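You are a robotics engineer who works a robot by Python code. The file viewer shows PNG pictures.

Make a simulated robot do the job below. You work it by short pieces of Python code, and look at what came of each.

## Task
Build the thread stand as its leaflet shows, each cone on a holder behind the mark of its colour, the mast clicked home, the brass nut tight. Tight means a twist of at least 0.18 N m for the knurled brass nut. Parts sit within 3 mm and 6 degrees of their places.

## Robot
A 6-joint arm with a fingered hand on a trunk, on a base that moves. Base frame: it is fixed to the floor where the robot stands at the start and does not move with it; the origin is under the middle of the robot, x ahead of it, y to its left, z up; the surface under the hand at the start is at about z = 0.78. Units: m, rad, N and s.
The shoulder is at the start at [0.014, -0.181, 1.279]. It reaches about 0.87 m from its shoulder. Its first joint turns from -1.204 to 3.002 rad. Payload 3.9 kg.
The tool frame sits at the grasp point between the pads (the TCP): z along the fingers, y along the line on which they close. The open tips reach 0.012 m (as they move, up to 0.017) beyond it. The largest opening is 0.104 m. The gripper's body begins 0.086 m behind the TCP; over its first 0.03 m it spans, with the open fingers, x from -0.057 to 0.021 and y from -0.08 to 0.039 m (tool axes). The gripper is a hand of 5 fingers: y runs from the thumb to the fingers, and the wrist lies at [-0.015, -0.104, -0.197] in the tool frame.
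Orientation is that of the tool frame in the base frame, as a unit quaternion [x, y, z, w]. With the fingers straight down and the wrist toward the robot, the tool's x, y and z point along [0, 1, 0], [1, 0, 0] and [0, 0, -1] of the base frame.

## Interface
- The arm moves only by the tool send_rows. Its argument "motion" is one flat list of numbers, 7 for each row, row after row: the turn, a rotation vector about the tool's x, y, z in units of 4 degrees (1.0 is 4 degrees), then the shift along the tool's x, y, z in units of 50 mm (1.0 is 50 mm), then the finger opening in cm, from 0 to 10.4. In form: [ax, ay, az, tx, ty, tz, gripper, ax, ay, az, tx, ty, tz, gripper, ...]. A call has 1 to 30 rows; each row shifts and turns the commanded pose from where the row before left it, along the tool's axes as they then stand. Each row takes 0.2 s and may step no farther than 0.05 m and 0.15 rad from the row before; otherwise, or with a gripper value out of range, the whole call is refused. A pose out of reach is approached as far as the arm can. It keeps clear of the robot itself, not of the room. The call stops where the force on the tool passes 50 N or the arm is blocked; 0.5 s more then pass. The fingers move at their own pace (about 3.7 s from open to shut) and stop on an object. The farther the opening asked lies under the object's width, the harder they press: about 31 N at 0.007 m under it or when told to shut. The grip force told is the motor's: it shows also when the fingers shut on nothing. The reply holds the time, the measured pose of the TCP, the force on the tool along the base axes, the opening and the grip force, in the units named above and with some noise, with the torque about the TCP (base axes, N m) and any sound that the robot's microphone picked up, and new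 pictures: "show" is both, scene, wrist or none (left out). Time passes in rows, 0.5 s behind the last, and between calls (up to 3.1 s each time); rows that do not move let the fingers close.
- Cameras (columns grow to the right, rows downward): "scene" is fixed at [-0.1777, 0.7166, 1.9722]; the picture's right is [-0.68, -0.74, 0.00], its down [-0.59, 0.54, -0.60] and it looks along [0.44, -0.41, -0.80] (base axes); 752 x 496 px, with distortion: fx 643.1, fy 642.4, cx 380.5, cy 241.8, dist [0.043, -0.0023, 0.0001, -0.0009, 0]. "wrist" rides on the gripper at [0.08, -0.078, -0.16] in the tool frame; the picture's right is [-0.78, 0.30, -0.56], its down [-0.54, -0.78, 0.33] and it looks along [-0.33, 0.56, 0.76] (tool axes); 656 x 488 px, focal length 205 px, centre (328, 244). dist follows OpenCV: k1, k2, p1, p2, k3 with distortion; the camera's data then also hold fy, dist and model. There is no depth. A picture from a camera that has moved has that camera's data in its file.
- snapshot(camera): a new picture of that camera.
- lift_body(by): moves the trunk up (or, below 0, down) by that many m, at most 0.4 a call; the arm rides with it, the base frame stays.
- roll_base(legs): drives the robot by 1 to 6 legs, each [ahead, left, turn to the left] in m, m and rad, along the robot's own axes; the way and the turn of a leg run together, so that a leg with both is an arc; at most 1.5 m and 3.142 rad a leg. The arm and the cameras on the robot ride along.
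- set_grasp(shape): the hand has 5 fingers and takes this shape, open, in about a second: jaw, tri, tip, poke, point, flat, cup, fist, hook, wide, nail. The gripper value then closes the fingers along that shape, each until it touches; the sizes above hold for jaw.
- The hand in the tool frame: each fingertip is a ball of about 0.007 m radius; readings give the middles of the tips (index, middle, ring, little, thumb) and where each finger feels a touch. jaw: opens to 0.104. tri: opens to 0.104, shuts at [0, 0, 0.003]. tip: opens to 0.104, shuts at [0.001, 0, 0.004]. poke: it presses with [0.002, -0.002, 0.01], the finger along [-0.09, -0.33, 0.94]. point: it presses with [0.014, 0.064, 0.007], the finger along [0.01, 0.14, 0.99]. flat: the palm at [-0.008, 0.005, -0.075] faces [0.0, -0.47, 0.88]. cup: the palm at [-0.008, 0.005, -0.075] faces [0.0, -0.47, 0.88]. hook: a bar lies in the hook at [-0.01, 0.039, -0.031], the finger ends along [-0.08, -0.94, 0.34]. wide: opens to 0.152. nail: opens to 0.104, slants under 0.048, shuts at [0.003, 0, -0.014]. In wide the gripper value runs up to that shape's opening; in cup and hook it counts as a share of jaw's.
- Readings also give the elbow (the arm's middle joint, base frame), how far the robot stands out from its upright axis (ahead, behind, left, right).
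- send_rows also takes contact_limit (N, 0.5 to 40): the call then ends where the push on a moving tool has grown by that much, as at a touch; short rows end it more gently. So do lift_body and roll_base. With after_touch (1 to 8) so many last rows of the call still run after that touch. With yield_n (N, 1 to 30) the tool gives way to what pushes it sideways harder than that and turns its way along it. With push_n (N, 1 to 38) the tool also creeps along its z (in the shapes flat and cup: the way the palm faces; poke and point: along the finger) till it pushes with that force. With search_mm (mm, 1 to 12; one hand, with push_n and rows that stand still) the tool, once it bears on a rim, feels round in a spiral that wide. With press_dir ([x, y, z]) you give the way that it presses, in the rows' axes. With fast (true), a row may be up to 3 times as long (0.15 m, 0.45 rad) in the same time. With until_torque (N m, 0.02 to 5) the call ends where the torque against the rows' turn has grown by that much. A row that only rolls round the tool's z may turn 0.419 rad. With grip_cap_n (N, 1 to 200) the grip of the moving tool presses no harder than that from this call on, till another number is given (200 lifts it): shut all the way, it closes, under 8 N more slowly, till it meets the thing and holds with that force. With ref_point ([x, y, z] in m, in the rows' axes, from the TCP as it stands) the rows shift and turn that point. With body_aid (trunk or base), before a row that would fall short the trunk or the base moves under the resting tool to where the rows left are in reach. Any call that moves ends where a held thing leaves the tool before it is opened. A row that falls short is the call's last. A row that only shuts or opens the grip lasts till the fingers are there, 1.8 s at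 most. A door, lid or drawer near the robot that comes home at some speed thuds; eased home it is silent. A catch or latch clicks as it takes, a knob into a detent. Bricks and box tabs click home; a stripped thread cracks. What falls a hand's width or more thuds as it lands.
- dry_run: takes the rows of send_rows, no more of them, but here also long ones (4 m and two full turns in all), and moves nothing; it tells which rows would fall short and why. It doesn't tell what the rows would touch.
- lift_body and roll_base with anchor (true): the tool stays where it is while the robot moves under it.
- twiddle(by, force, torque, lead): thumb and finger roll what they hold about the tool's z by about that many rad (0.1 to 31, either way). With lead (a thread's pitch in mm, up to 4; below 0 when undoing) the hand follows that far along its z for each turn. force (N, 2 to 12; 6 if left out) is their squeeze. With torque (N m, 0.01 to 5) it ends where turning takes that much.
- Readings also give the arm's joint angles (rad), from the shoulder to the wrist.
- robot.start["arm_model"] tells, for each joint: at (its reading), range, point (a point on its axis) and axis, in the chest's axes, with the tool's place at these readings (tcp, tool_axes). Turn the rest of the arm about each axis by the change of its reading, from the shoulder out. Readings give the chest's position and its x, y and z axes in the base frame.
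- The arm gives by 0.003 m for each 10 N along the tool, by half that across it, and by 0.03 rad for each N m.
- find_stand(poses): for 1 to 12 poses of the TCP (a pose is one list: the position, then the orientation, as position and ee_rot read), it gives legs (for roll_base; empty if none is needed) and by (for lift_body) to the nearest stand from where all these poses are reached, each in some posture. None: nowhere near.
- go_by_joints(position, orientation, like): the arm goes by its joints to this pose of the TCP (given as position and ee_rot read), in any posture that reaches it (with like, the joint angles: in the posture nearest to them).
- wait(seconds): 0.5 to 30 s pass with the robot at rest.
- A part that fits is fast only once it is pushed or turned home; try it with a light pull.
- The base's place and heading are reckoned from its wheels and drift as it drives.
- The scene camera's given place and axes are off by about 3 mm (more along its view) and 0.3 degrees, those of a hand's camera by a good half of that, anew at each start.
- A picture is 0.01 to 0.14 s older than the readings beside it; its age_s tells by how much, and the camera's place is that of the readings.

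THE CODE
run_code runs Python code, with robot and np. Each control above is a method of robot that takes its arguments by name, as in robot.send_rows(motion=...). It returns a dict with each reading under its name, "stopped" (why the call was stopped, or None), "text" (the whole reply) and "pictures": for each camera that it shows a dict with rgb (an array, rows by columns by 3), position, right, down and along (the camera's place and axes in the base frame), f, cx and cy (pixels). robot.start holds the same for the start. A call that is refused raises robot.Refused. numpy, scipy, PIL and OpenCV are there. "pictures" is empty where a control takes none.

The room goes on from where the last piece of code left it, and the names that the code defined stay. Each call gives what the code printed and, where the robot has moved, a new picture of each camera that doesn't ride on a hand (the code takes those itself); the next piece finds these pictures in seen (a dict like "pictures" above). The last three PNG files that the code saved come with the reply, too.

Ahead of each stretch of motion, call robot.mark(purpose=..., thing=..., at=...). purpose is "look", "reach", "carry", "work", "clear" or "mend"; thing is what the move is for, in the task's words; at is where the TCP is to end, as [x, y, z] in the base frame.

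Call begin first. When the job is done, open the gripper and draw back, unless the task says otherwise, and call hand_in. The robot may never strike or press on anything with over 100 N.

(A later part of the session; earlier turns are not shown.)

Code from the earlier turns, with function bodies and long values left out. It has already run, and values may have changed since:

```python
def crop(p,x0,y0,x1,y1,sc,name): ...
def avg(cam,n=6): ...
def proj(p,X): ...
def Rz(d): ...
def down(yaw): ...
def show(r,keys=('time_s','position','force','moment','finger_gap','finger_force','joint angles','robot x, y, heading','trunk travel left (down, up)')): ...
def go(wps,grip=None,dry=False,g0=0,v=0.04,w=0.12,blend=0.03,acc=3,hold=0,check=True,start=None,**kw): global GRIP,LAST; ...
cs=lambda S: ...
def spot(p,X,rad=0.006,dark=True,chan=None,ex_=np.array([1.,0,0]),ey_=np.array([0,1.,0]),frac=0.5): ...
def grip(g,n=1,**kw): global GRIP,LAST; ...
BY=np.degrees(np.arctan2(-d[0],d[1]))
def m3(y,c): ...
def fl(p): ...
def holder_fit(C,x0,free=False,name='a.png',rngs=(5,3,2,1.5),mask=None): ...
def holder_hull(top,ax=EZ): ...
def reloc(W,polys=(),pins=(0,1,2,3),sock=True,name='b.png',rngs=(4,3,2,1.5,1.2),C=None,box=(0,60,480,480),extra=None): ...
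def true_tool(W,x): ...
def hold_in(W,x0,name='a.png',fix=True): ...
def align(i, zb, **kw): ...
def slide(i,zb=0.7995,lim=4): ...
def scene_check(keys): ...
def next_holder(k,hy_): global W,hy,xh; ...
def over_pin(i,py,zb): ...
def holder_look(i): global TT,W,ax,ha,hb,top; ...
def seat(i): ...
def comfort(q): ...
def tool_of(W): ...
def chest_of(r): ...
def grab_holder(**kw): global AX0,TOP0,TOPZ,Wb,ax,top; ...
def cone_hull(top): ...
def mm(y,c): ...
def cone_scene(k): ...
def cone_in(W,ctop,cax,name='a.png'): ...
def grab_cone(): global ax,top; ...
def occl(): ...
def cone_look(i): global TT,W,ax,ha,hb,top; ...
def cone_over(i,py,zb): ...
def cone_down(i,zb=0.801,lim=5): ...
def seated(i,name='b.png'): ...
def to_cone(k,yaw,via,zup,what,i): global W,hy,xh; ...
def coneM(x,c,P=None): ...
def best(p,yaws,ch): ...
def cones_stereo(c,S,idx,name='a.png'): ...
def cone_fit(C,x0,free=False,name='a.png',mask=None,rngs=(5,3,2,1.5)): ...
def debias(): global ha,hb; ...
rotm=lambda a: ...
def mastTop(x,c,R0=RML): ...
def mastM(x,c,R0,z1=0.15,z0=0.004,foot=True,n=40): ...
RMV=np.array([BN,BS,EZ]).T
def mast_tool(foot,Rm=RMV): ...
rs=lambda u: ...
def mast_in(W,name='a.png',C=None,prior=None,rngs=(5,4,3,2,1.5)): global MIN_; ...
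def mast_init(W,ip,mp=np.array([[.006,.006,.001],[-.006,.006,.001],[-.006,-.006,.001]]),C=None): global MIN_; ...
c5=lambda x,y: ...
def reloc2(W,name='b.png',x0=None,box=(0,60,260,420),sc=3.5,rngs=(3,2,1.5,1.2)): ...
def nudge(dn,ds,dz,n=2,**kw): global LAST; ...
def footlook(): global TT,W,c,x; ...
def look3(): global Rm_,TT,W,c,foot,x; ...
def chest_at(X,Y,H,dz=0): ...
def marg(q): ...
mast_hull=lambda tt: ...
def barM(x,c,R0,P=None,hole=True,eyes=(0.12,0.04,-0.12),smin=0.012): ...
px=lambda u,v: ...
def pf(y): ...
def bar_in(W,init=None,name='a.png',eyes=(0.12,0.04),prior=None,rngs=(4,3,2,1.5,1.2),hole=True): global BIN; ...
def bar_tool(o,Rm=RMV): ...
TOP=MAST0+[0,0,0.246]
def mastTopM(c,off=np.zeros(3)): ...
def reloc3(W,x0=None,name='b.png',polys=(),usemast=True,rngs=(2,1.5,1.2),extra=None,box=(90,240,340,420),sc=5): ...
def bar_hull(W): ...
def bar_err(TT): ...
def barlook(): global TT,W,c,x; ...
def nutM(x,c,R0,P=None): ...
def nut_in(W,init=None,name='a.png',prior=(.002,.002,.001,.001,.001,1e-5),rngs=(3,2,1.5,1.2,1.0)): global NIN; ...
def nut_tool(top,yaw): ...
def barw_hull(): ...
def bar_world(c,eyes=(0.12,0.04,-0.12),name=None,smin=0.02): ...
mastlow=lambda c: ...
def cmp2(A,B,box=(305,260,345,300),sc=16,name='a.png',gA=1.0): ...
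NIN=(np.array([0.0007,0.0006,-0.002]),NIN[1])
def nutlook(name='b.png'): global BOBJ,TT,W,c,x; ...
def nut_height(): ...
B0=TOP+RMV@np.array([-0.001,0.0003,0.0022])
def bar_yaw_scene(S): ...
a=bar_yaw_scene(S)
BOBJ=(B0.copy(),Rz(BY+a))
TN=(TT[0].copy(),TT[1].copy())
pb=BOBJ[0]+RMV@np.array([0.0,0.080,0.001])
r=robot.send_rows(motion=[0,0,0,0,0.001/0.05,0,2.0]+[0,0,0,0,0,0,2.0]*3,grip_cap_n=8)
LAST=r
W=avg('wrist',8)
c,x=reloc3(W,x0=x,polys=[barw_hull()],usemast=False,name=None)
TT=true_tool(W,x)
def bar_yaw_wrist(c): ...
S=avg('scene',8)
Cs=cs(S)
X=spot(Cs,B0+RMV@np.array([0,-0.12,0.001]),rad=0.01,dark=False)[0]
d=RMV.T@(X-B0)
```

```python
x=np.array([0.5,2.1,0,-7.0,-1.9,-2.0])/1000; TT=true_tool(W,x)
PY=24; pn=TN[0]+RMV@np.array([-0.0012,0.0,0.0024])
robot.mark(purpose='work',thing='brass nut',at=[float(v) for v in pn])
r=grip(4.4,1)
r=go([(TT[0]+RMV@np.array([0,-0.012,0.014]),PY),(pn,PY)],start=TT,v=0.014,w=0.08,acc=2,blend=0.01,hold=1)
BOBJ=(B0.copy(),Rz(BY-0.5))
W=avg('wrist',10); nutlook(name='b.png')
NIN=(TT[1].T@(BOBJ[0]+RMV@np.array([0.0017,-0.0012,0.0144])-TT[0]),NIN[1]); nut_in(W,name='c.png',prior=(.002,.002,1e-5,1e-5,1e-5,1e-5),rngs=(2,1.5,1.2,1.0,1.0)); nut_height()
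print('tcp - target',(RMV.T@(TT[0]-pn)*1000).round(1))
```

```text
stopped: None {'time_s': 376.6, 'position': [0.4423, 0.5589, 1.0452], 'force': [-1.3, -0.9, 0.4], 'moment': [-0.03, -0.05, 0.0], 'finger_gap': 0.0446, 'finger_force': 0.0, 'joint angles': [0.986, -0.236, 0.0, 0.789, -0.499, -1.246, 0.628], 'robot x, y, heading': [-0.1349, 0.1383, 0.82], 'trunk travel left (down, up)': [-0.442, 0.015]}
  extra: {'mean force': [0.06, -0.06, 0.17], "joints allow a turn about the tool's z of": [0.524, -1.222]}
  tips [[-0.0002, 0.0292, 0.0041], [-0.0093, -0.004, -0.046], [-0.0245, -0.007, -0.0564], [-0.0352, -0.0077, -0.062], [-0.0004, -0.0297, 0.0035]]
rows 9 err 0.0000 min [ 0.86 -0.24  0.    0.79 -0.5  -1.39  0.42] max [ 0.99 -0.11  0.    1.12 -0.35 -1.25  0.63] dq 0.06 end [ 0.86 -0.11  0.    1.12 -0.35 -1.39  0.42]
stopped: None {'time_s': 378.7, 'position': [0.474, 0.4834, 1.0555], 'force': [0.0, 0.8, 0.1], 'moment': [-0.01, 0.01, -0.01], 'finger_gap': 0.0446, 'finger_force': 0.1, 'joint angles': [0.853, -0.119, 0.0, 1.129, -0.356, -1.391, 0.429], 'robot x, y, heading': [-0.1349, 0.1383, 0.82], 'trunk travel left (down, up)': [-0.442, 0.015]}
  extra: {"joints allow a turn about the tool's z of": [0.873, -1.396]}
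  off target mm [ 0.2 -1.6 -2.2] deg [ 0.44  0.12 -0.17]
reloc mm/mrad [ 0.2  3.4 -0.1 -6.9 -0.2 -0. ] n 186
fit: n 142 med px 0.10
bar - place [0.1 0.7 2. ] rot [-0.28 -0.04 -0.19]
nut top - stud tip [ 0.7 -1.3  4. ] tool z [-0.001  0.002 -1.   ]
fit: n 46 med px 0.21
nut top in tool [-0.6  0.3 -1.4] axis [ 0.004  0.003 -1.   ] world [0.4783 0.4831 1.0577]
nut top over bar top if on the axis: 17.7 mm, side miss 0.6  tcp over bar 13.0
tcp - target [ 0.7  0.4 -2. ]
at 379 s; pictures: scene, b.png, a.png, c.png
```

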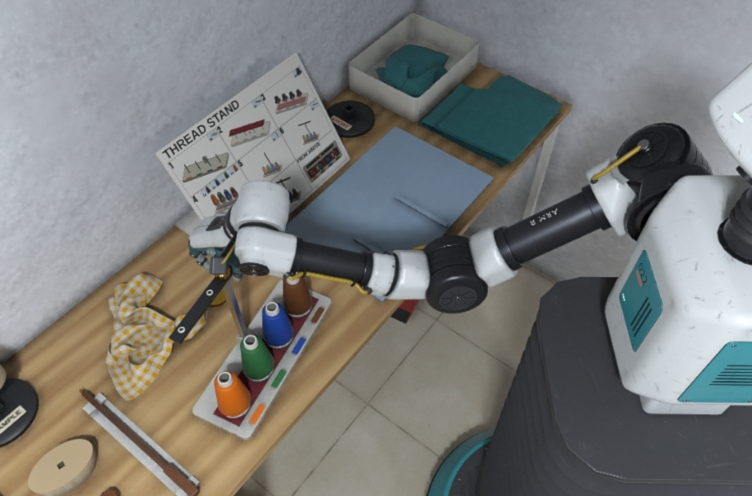

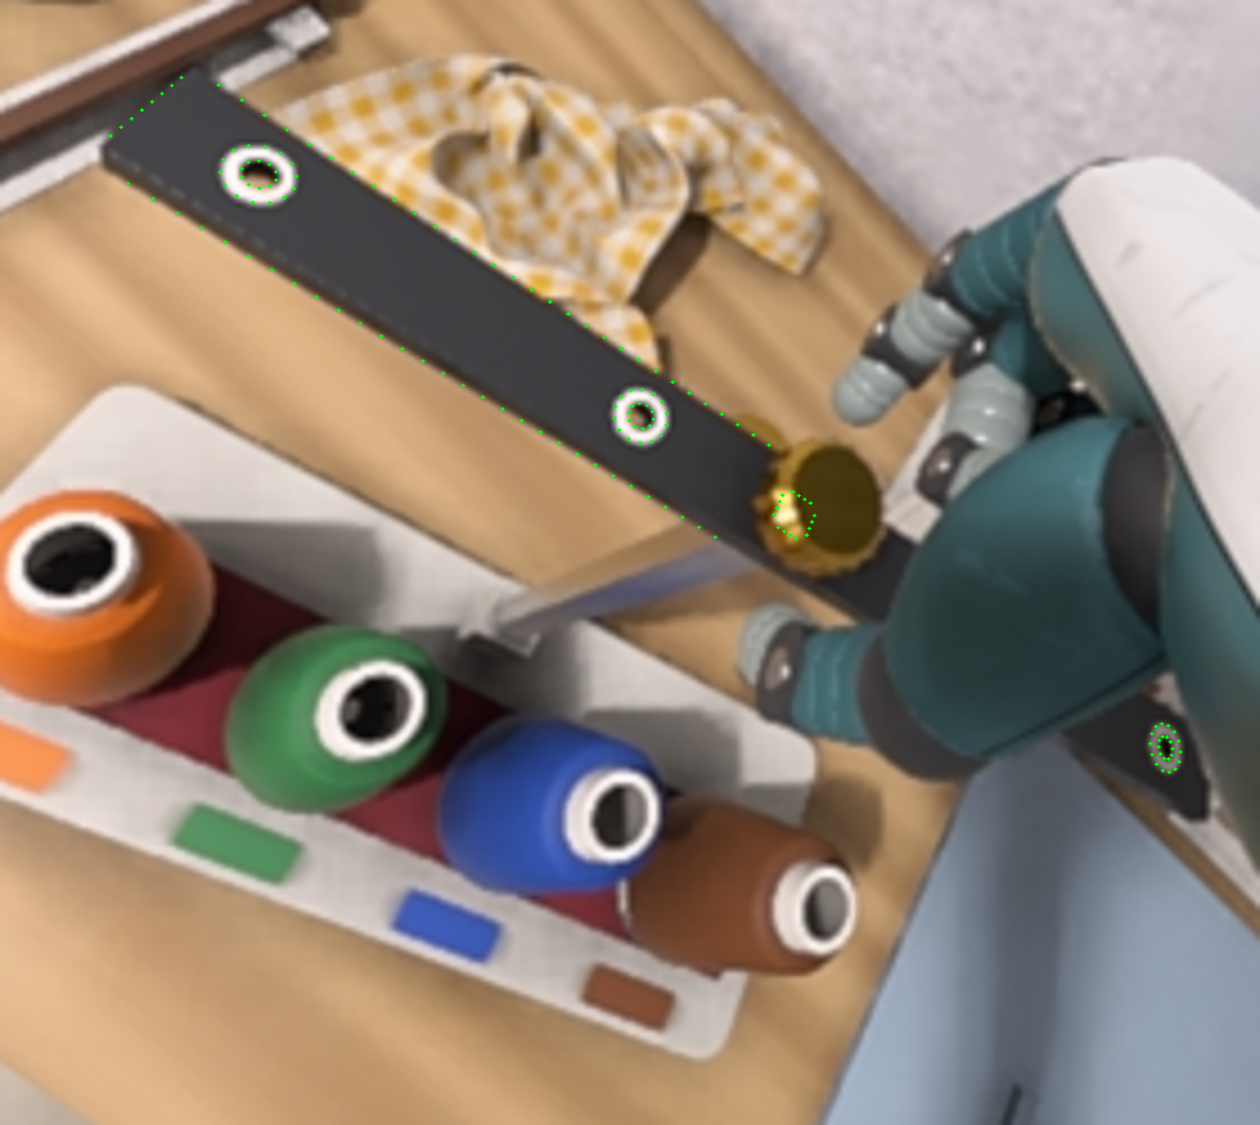

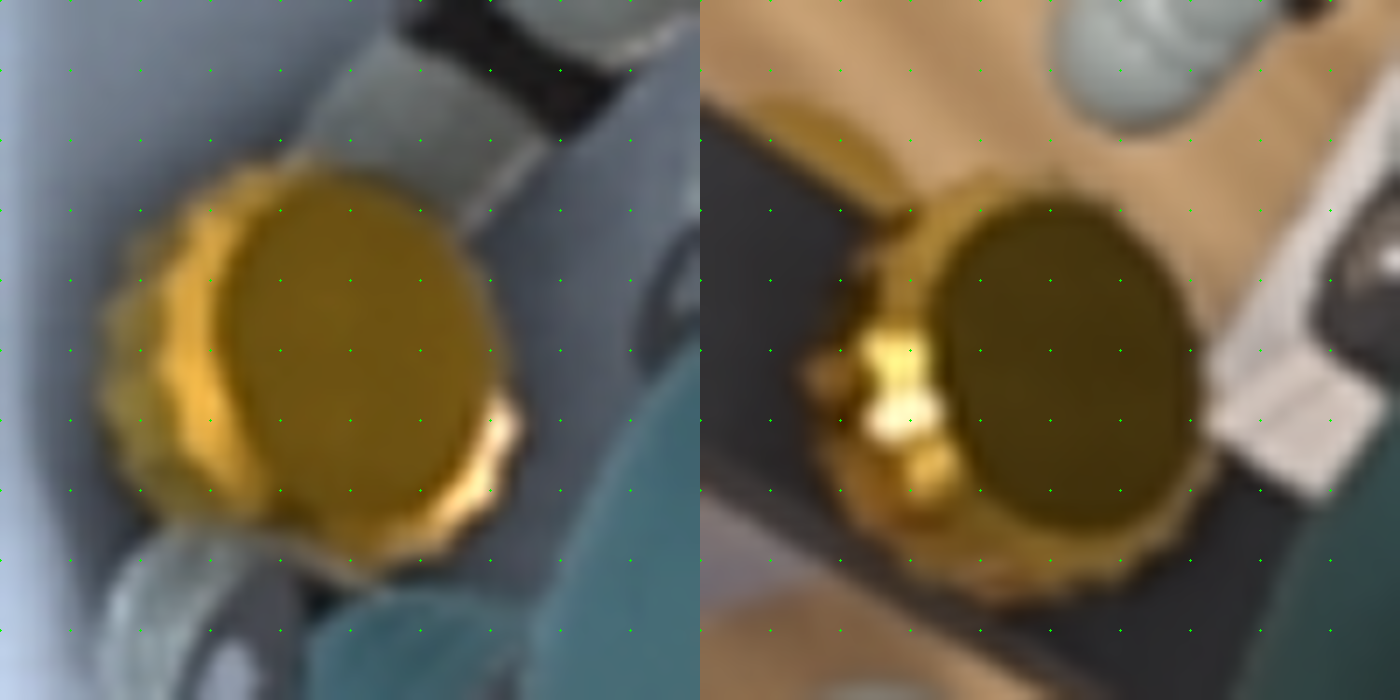

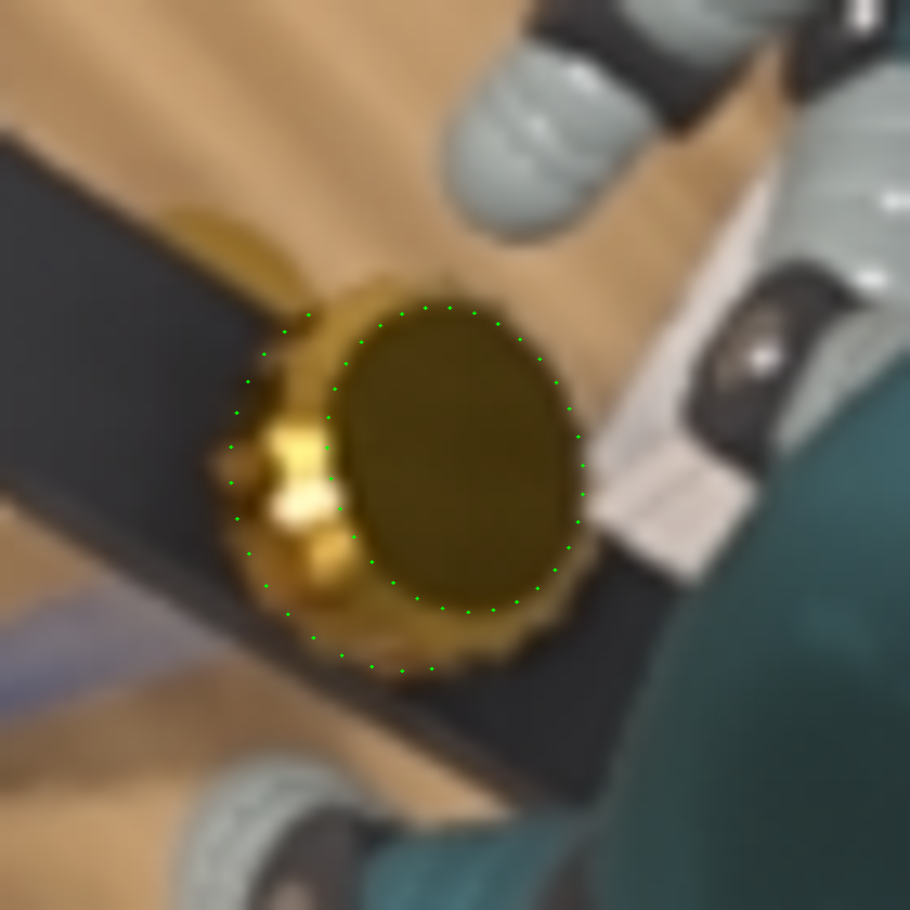

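```python
r=robot.send_rows(motion=[0,0,0,0,-0.0004/0.05,-0.0019/0.05,3.1]+[0,0,0,0,0,0,3.1],grip_cap_n=200); LAST=r; GRIP=3.1; show(r)
WB=avg('wrist',10)
r=robot.twiddle(by=6.3,force=8,torque=0.25,lead=1.25); LAST=r; print(r['text'])
GRIP=r['finger_gap']*100
S=avg('scene',10); a=bar_yaw_scene(S); print('scene yaw',a); BOBJ=(B0.copy(),Rz(BY+a))
nutlook(name='b.png')
NIN=(TT[1].T@(BOBJ[0]+RMV@np.array([0.0012,-0.0016,0.0140])-TT[0]),NIN[1]); nut_in(W,name='c.png',prior=(.002,.002,1e-5,1e-5,1e-5,1e-5),rngs=(2,1.5,1.2,1.0,1.0)); nut_height(); cmp2(WB,W,box=(295,250,355,310),sc=12)
```

```text
stopped: None {'time_s': 379.6, 'position': [0.4754, 0.4819, 1.0575], 'force': [-0.4, -0.3, -0.5], 'moment': [0.01, 0.02, -0.02], 'finger_gap': 0.0337, 'finger_force': 24.1, 'joint angles': [0.855, -0.115, 0.0, 1.129, -0.354, -1.395, 0.429], 'robot x, y, heading': [-0.1349, 0.1383, 0.82], 'trunk travel left (down, up)': [-0.442, 0.015]}
  extra: {'touch': [None, None, None, None, [-0.0003, -0.0144, 0.0025]], "joints allow a turn about the tool's z of": [1.047, -1.396]}
time_s: 434.0
position: [0.4632, 0.4776, 1.0555]
ee_rot: [0.331, 0.943, 0.006, 0.005]
force: [0.6, -0.6, 0.8]
mean force: [-0.36, 0.2, -0.17]
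moment: [-0.02, 0.02, -0.01]
finger_gap: 0.0535
finger_force: 0.0
shape: tip
fingertips: [[-0.0006, 0.0341, 0.0033], [-0.0086, -0.0046, -0.0477], [-0.0254, -0.0073, -0.0548], [-0.0372, -0.0077, -0.062], [0.0002, -0.0338, 0.0032]]
joint angles: [0.801, -0.037, 0.0, 1.29, 0.002, -1.429, -0.058]
elbow: [0.1701, 0.2193, 1.132]
trunk travel left (down, up): [-0.442, 0.015]
robot x, y, heading: [-0.1349, 0.1383, 0.82]
stands out: [0.708, 0.306, 0.284, 0.284]
chest position: [-0.1523, 0.117, 1.3396]
chest axes: [[0.6805, 0.7327, -0.0028], [-0.7327, 0.6805, 0.0019], [0.0033, 0.0007, 1.0]]
fingers rolled: 6.301
strokes: 9
scene yaw -2.6946441490473547
reloc mm/mrad [-0.3  3.2 -0.1 -7.7 -1.2 -2.1] n 181
fit: n 142 med px 0.11
bar - place [-0.   0.3  2.2] rot [-0.35  0.13 -2.83]
nut top - stud tip [-11.7  -2.9   2.7] tool z [ 0.014 -0.005 -1.   ]
fit: n 39 med px 0.23
nut top in tool [-6.1 13.1 -1.5] axis [ 0.004  0.003 -1.   ] world [0.4793 0.4842 1.0578]
nut top over bar top if on the axis: 16.9 mm, side miss 0.9  tcp over bar 12.3
at 434 s; pictures: scene, b.png, c.png, a.png
```

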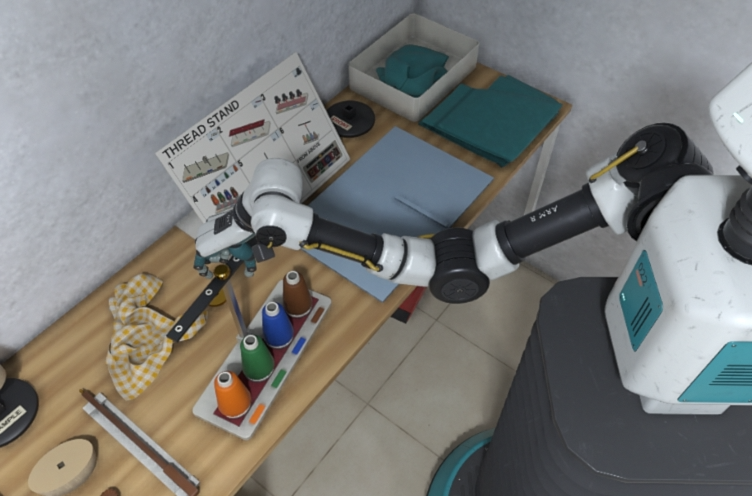

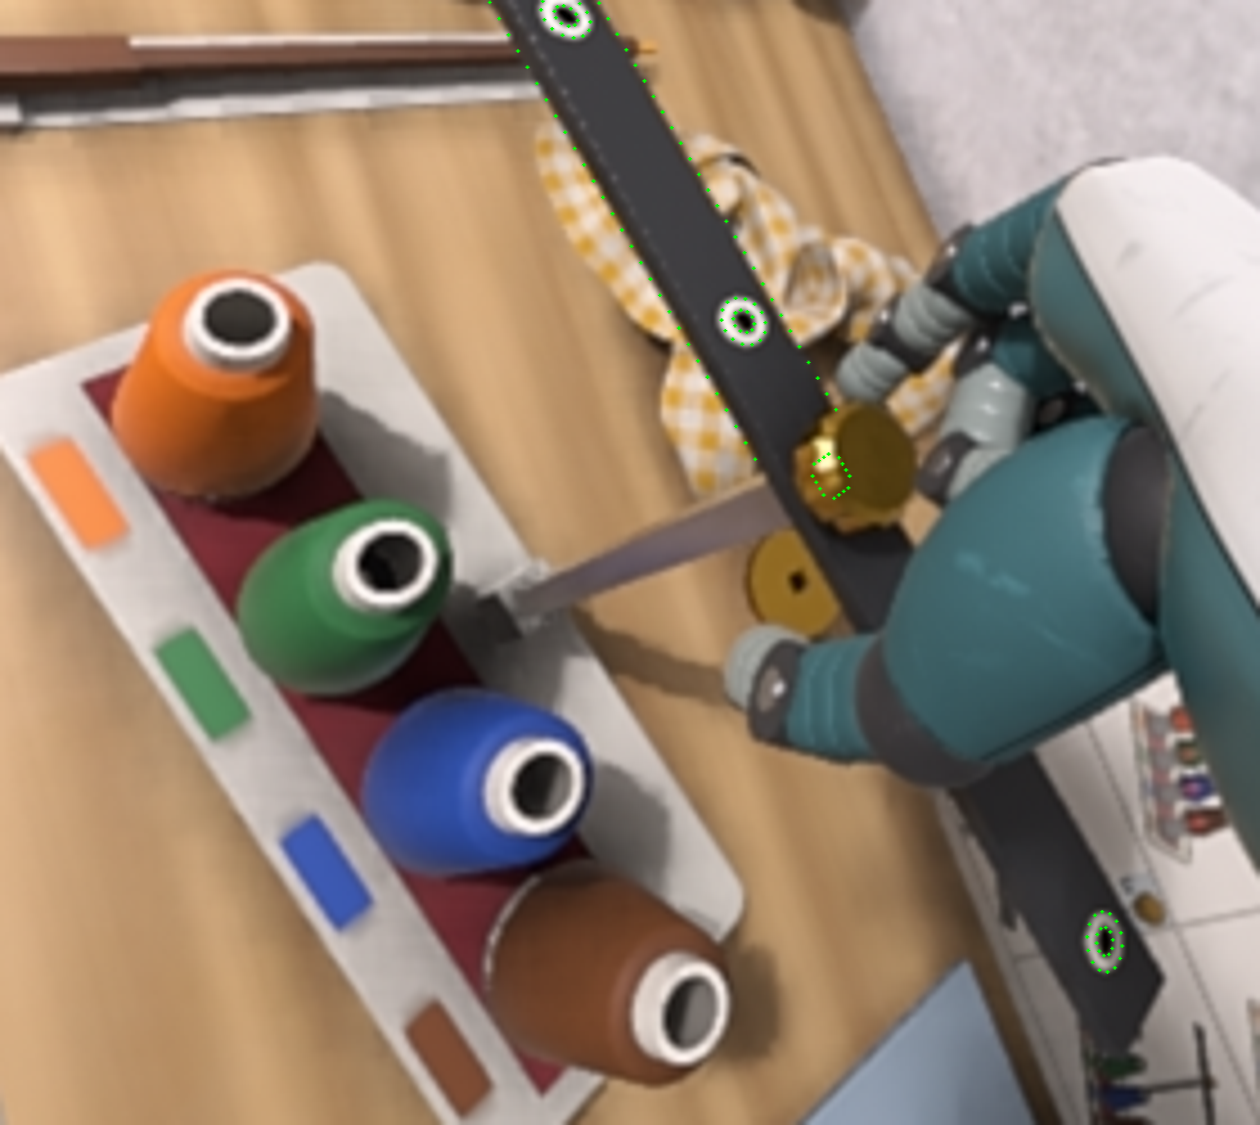

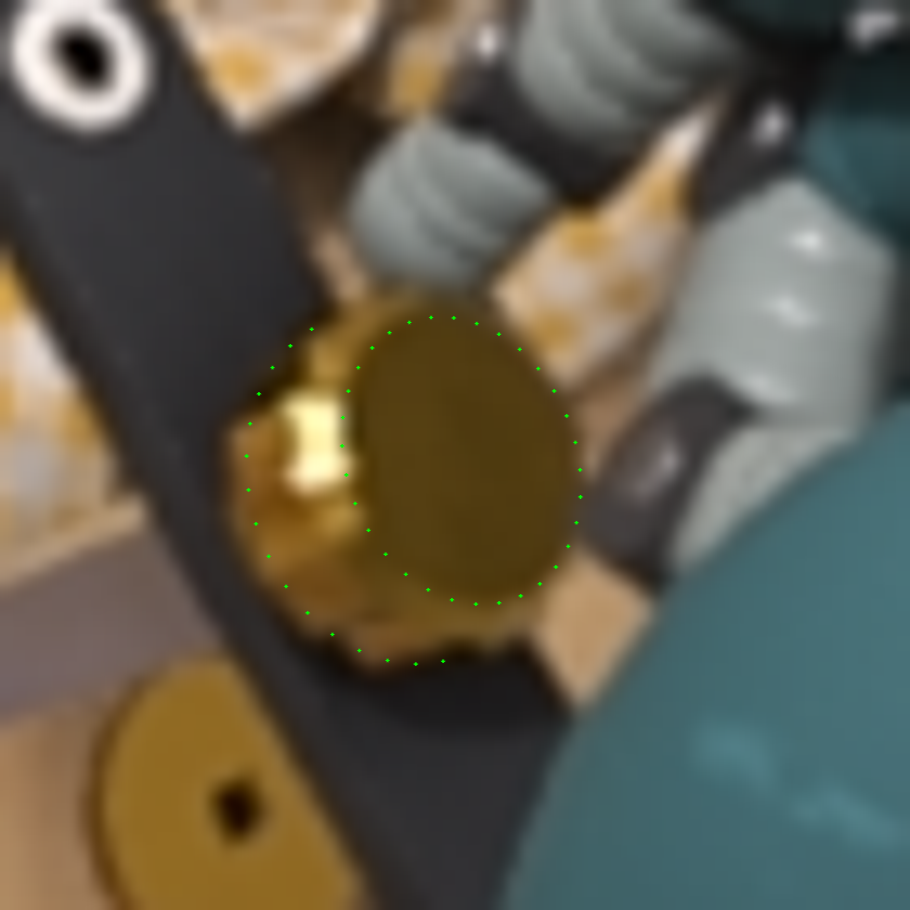

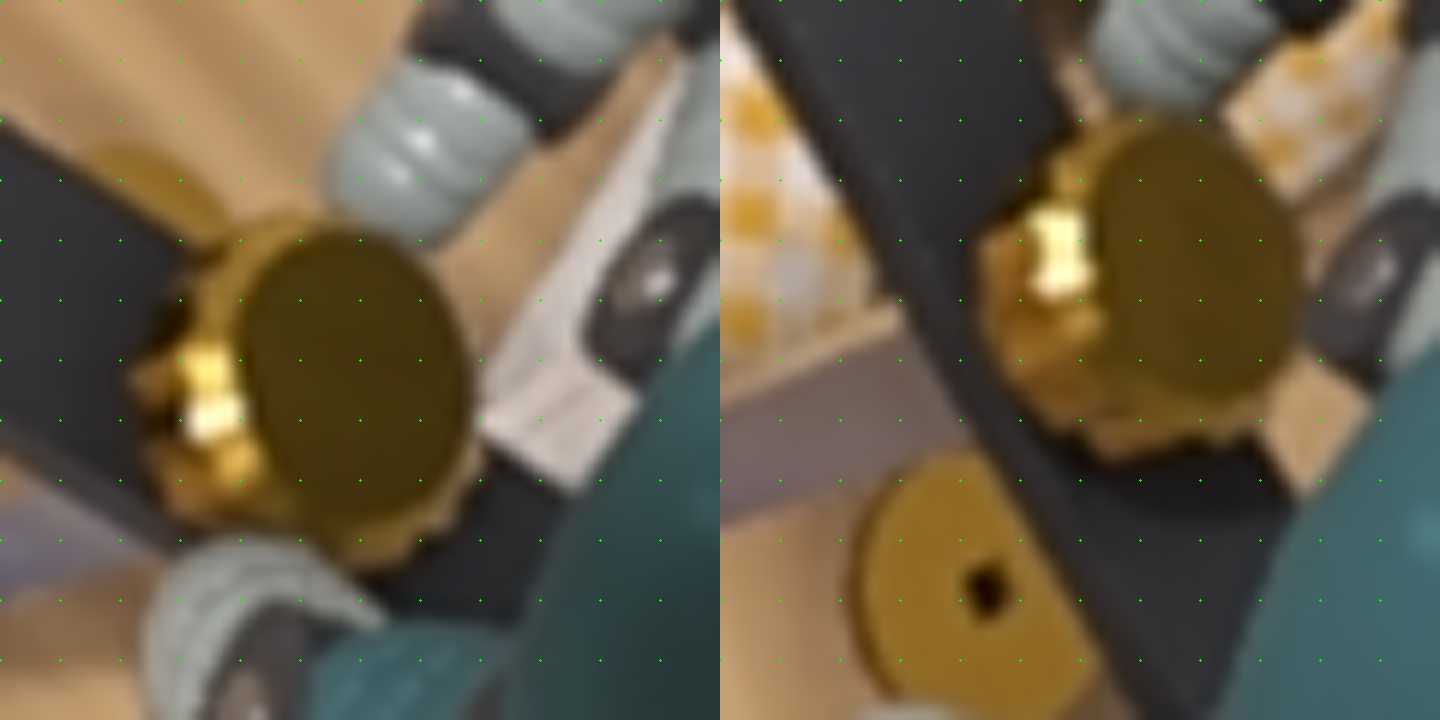

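```python
robot.mark(purpose='work',thing='brass nut',at=[float(v) for v in pn])
def nut_axis_pt(H=0.0169):
    nt=TT[0]+TT[1]@NIN[0]; d=nt-c['position']; return c['position']+d*(BOBJ[0][2]+H-c['position'][2])/d[2]
NT=nut_axis_pt(); print('nut top in tool',TT[1].T@(NT-TT[0])*1000)
PY=48; Rt=down(PY); pt=NT-Rt@np.array([0.002,-0.0006,-0.003])
r=go([(pt,Rt)],start=TT,v=0.005,acc=1,check=False,hold=2,grip=4.0,g0=2)
def renut():
    global NIN,NT
    nutlook(name='b.png'); NIN=(TT[1].T@(NT-TT[0]),NIN[1]); nut_in(W,name='c.png',prior=(.002,.002,1e-5,1e-5,1e-5,1e-5),rngs=(2,1.5,1.2,1.0,1.0)); nut_height(); NT=nut_axis_pt(); print('nut top in tool',(TT[1].T@(NT-TT[0])*1000).round(1))
renut()
```

```text
nut top in tool [-4.4928 11.4016 -4.4814]
stopped: None {'time_s': 435.6, 'position': [0.4753, 0.4827, 1.0571], 'force': [0.3, 0.3, 0.6], 'moment': [0.0, 0.03, -0.04], 'finger_gap': 0.04, 'finger_force': 0.0, 'joint angles': [0.846, -0.033, 0.0, 1.208, -0.026, -1.403, -0.003], 'robot x, y, heading': [-0.1349, 0.1383, 0.82], 'trunk travel left (down, up)': [-0.442, 0.015]}
  extra: {'mean force': [0.21, 0.03, 0.33], "joints allow a turn about the tool's z of": [1.396, -1.047]}
  off target mm [-0.  -2.2 -0.6] deg [ 0.12 -0.17 -0.09]
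reloc mm/mrad [-1.4  2.2 -0.1 -5.4 -1.8  0.4] n 191
fit: n 141 med px 0.10
bar - place [-0.7  0.4  1.5] rot [-0.18  0.18 -2.82]
nut top - stud tip [15.  -2.7  4.6] tool z [ 0.003 -0.005 -1.   ]
fit: n 49 med px 0.21
nut top in tool [ 2.5  0.1 -3.5] axis [ 0.004  0.003 -1.   ] world [0.4769 0.4842 1.0605]
nut top over bar top if on the axis: 17.2 mm, side miss 0.7  tcp over bar 14.1
nut top in tool [ 2.2  0.4 -2.8]
at 436 s; pictures: scene, b.png, a.png, c.png
```

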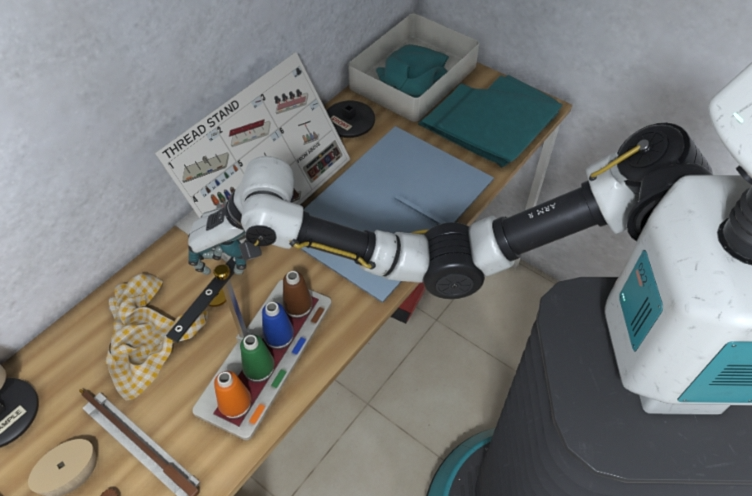

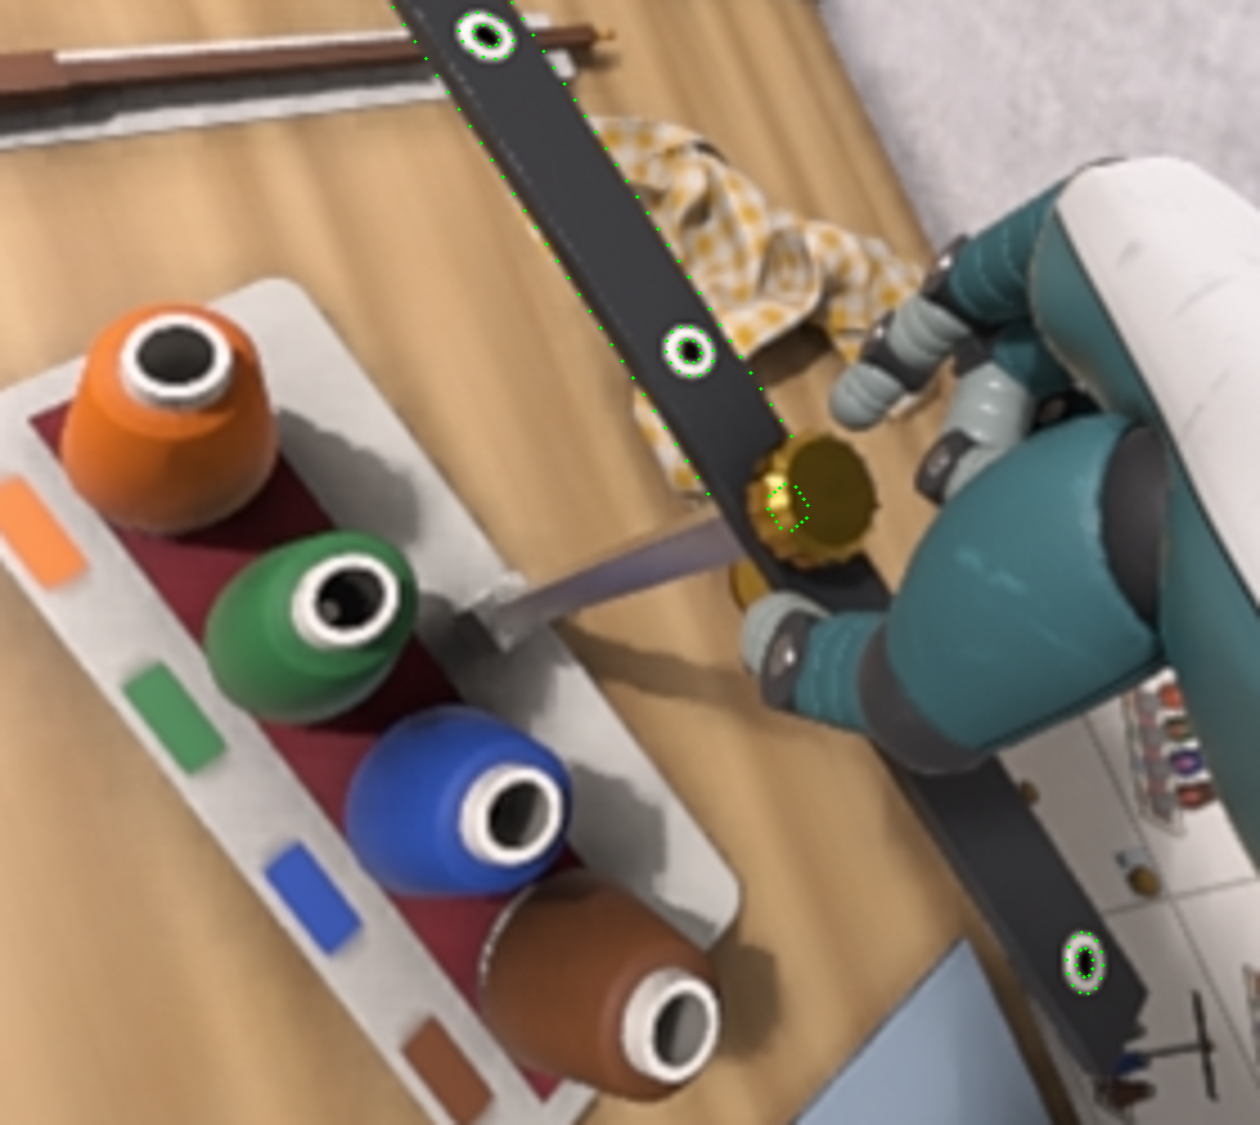

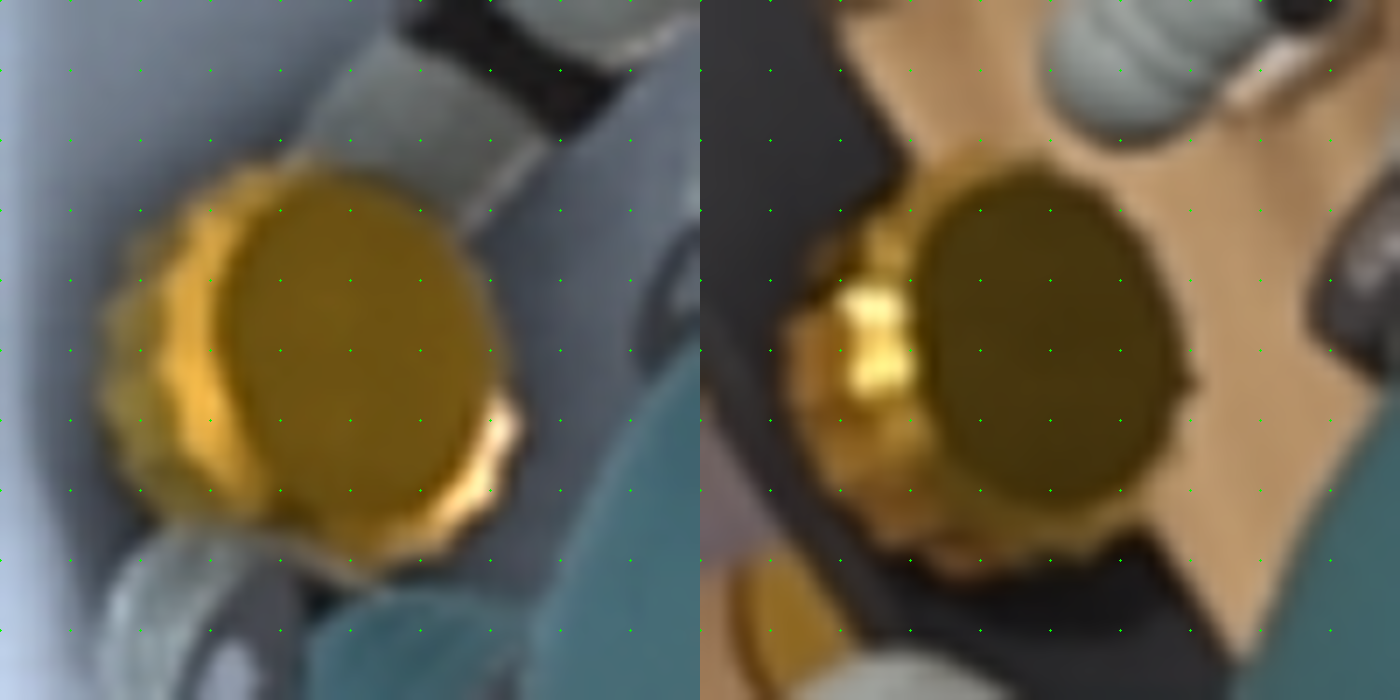

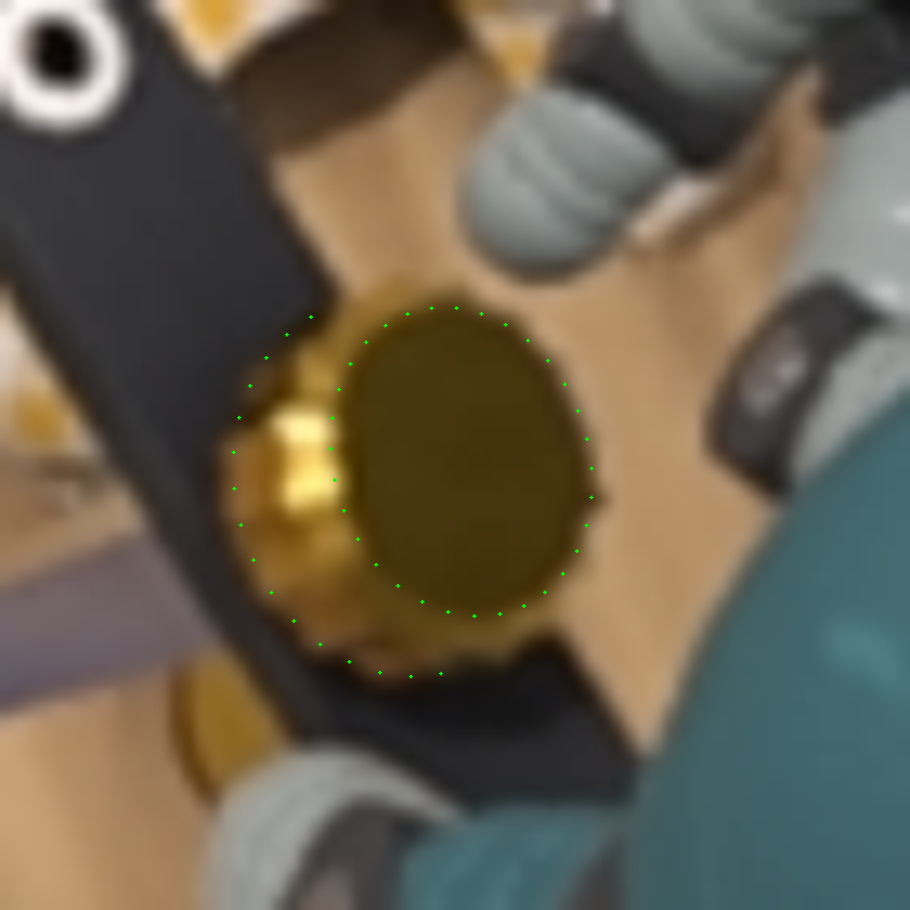

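```python
r=robot.send_rows(motion=[0,0,0,0.0003/0.05,0.0008/0.05,0,0.0]+[0,0,0,0,0,0,0.0]*7,grip_cap_n=22); LAST=r; GRIP=0.0; show(r); print(r['fingertips'])
WB=avg('wrist',10)
ok=r.get('touch') and r['touch'][0] is not None and r['touch'][4] is not None and r['finger_gap']>0.017 and np.hypot(*r['force'][:2])<5
if ok:
    r=robot.send_rows(motion=[0,0,0.6,0,0,0,0.0]*21,until_torque=0.25); LAST=r; show(r); print(r['fingertips'])
S=avg('scene',8)
W=avg('wrist',10); t=tool_of(W); print('yaw',np.degrees(np.arctan2(t[1][1,1],t[1][0,1])))
c,x=reloc3(W,x0=x,polys=[barw_hull()],usemast=False,name=None); TT=true_tool(W,x); crop(W,120,150,420,420,4,'b.png'); cmp2(WB,W,box=(295,250,355,310),sc=12); print('scene yaw',bar_yaw_scene(S))
```

```text
stopped: None {'time_s': 438.1, 'position': [0.4764, 0.4832, 1.0566], 'force': [-0.6, 0.3, -0.1], 'moment': [-0.03, 0.01, -0.02], 'finger_gap': 0.0196, 'finger_force': 22.4, 'joint angles': [0.85, -0.033, 0.0, 1.197, -0.026, -1.4, -0.002], 'robot x, y, heading': [-0.1349, 0.1383, 0.82], 'trunk travel left (down, up)': [-0.442, 0.015]}
  extra: {'mean force': [0.29, 0.09, -0.11], 'touch': [[0.0007, 0.0112, 0.0044], None, None, None, [-0.0003, -0.0141, 0.0029]], "joints allow a turn about the tool's z of": [1.396, -1.047]}
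[[-0.0009, 0.0161, 0.0043], [-0.0084, -0.0023, -0.0593], [-0.0246, -0.0052, -0.0645], [-0.037, -0.0062, -0.0698], [0.0002, -0.0197, 0.0028]]
stopped: stopped in row 11: the torque grew by the amount asked; the commanded pose is now the measured one {'time_s': 441.6, 'position': [0.4763, 0.483, 1.0567], 'force': [-0.8, -0.1, 0.5], 'moment': [0.05, 0.01, 0.25], 'finger_gap': 0.0172, 'finger_force': 21.2, 'joint angles': [0.859, -0.113, 0.0, 1.124, -0.347, -1.391, 0.408], 'robot x, y, heading': [-0.1349, 0.1383, 0.82], 'trunk travel left (down, up)': [-0.442, 0.015]}
  extra: {'touch': [[-0.0001, 0.0118, 0.0037], None, None, None, [0.0006, -0.0141, 0.003]], "joints allow a turn about the tool's z of": [0.873, -1.396], 'stopped in row 11': 'the torque grew by the amount asked; the commanded pose is now the measured one'}
[[-0.0009, 0.0161, 0.0043], [-0.0084, -0.0023, -0.0593], [-0.025, -0.0037, -0.0657], [-0.037, -0.0062, -0.0698], [-0.0009, -0.0195, 0.0025]]
yaw 24.962978029738572
reloc mm/mrad [ 0.6  0.6 -0.4 -2.3 -1.6 -2.3] n 153
scene yaw -3.796482911406023
at 442 s; pictures: scene, b.png, a.png
```

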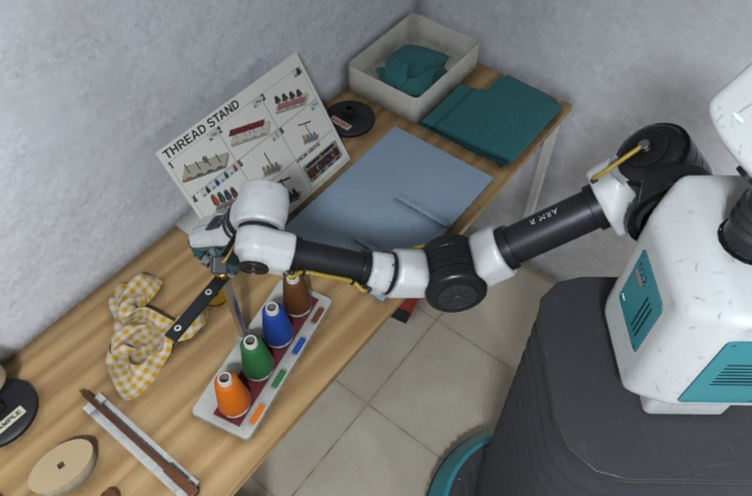

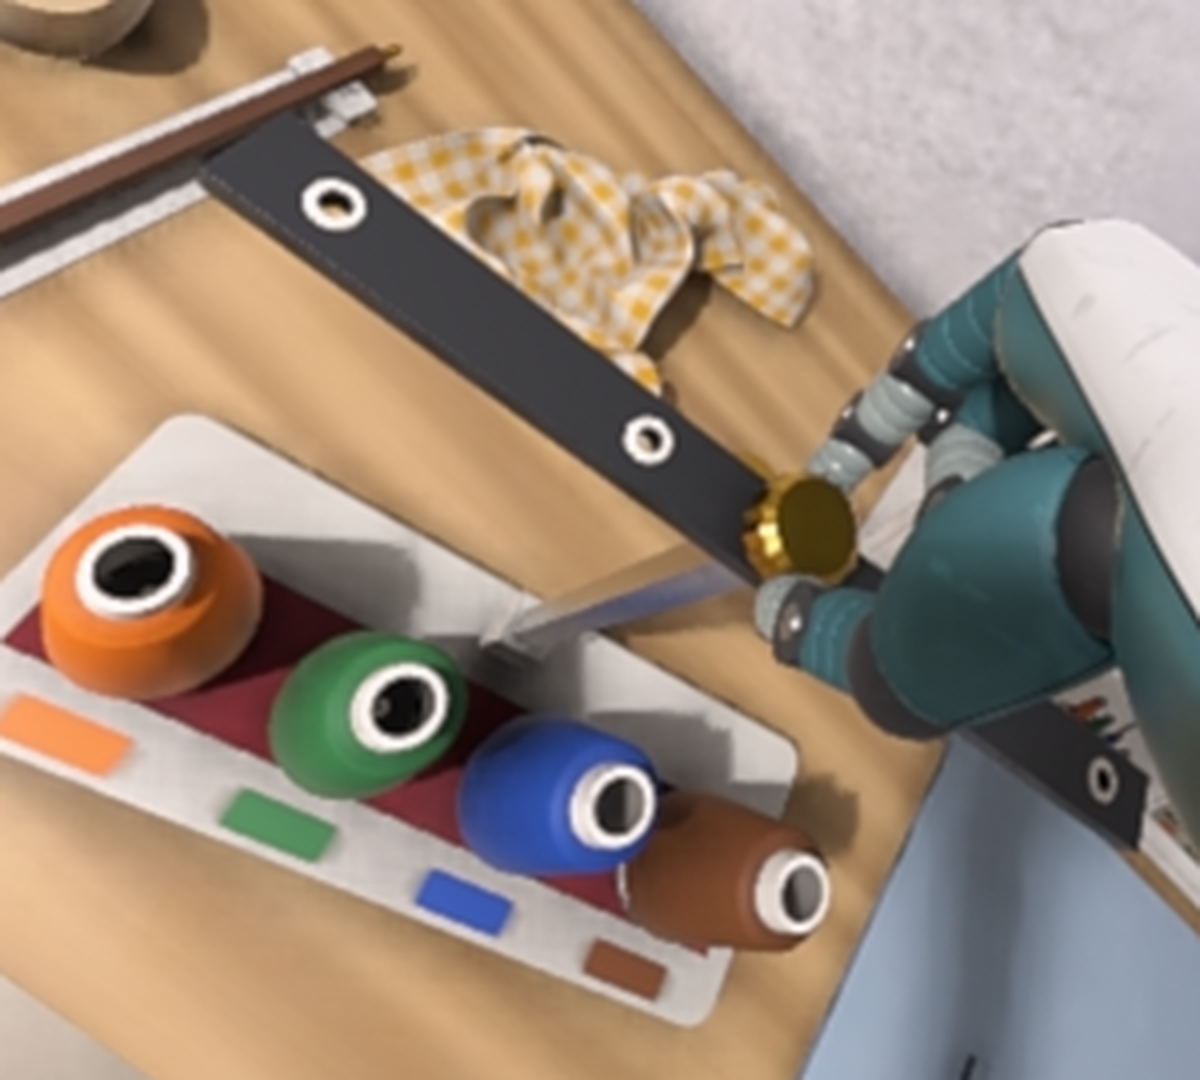

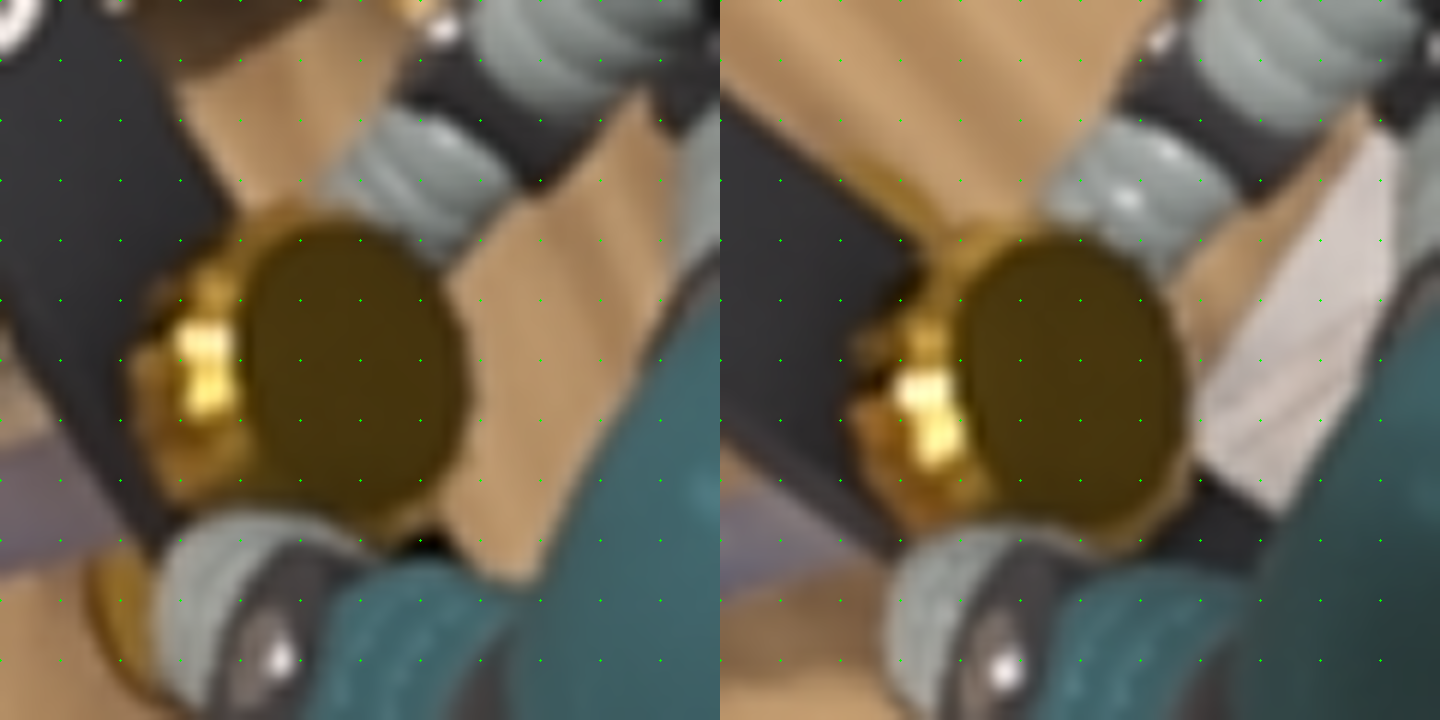

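```python
s_=robot.snapshot(camera='wrist'); print([k for k in s_ if k!='pictures'])
if 'moment' in s_: print('twist',[robot.snapshot(camera='wrist')['moment'][2] for i in range(8)])
else:
    r=robot.wait(seconds=0.5); LAST=r; show(r)
BOBJ=(B0.copy(),Rz(BY-3.8)); nutlook(name=None)
```

```text
['stopped', 'text', 'taken']
stopped: None {'time_s': 442.1, 'position': [0.4762, 0.483, 1.0567], 'force': [-0.4, -1.0, 0.4], 'moment': [0.01, 0.0, 0.29], 'finger_gap': 0.0172, 'finger_force': 22.2, 'joint angles': [0.859, -0.113, 0.0, 1.124, -0.347, -1.391, 0.408], 'robot x, y, heading': [-0.1349, 0.1383, 0.82], 'trunk travel left (down, up)': [-0.442, 0.015]}
  extra: {'mean force': [-0.47, -0.78, -0.25], 'touch': [[-0.0006, 0.0118, 0.0028], None, None, None, [0.0011, -0.0138, 0.0029]]}
reloc mm/mrad [ 1.1  2.1 -0.4 -5.6 -0.7 -2.3] n 190
fit: n 143 med px 0.10
bar - place [-0.1  0.9  2.1] rot [-0.36  0.05 -3.78]
nut top - stud tip [ 1.9 -0.1  6.2] tool z [-0.001 -0.006 -1.   ]
at 442 s; pictures: scene, a.png
```

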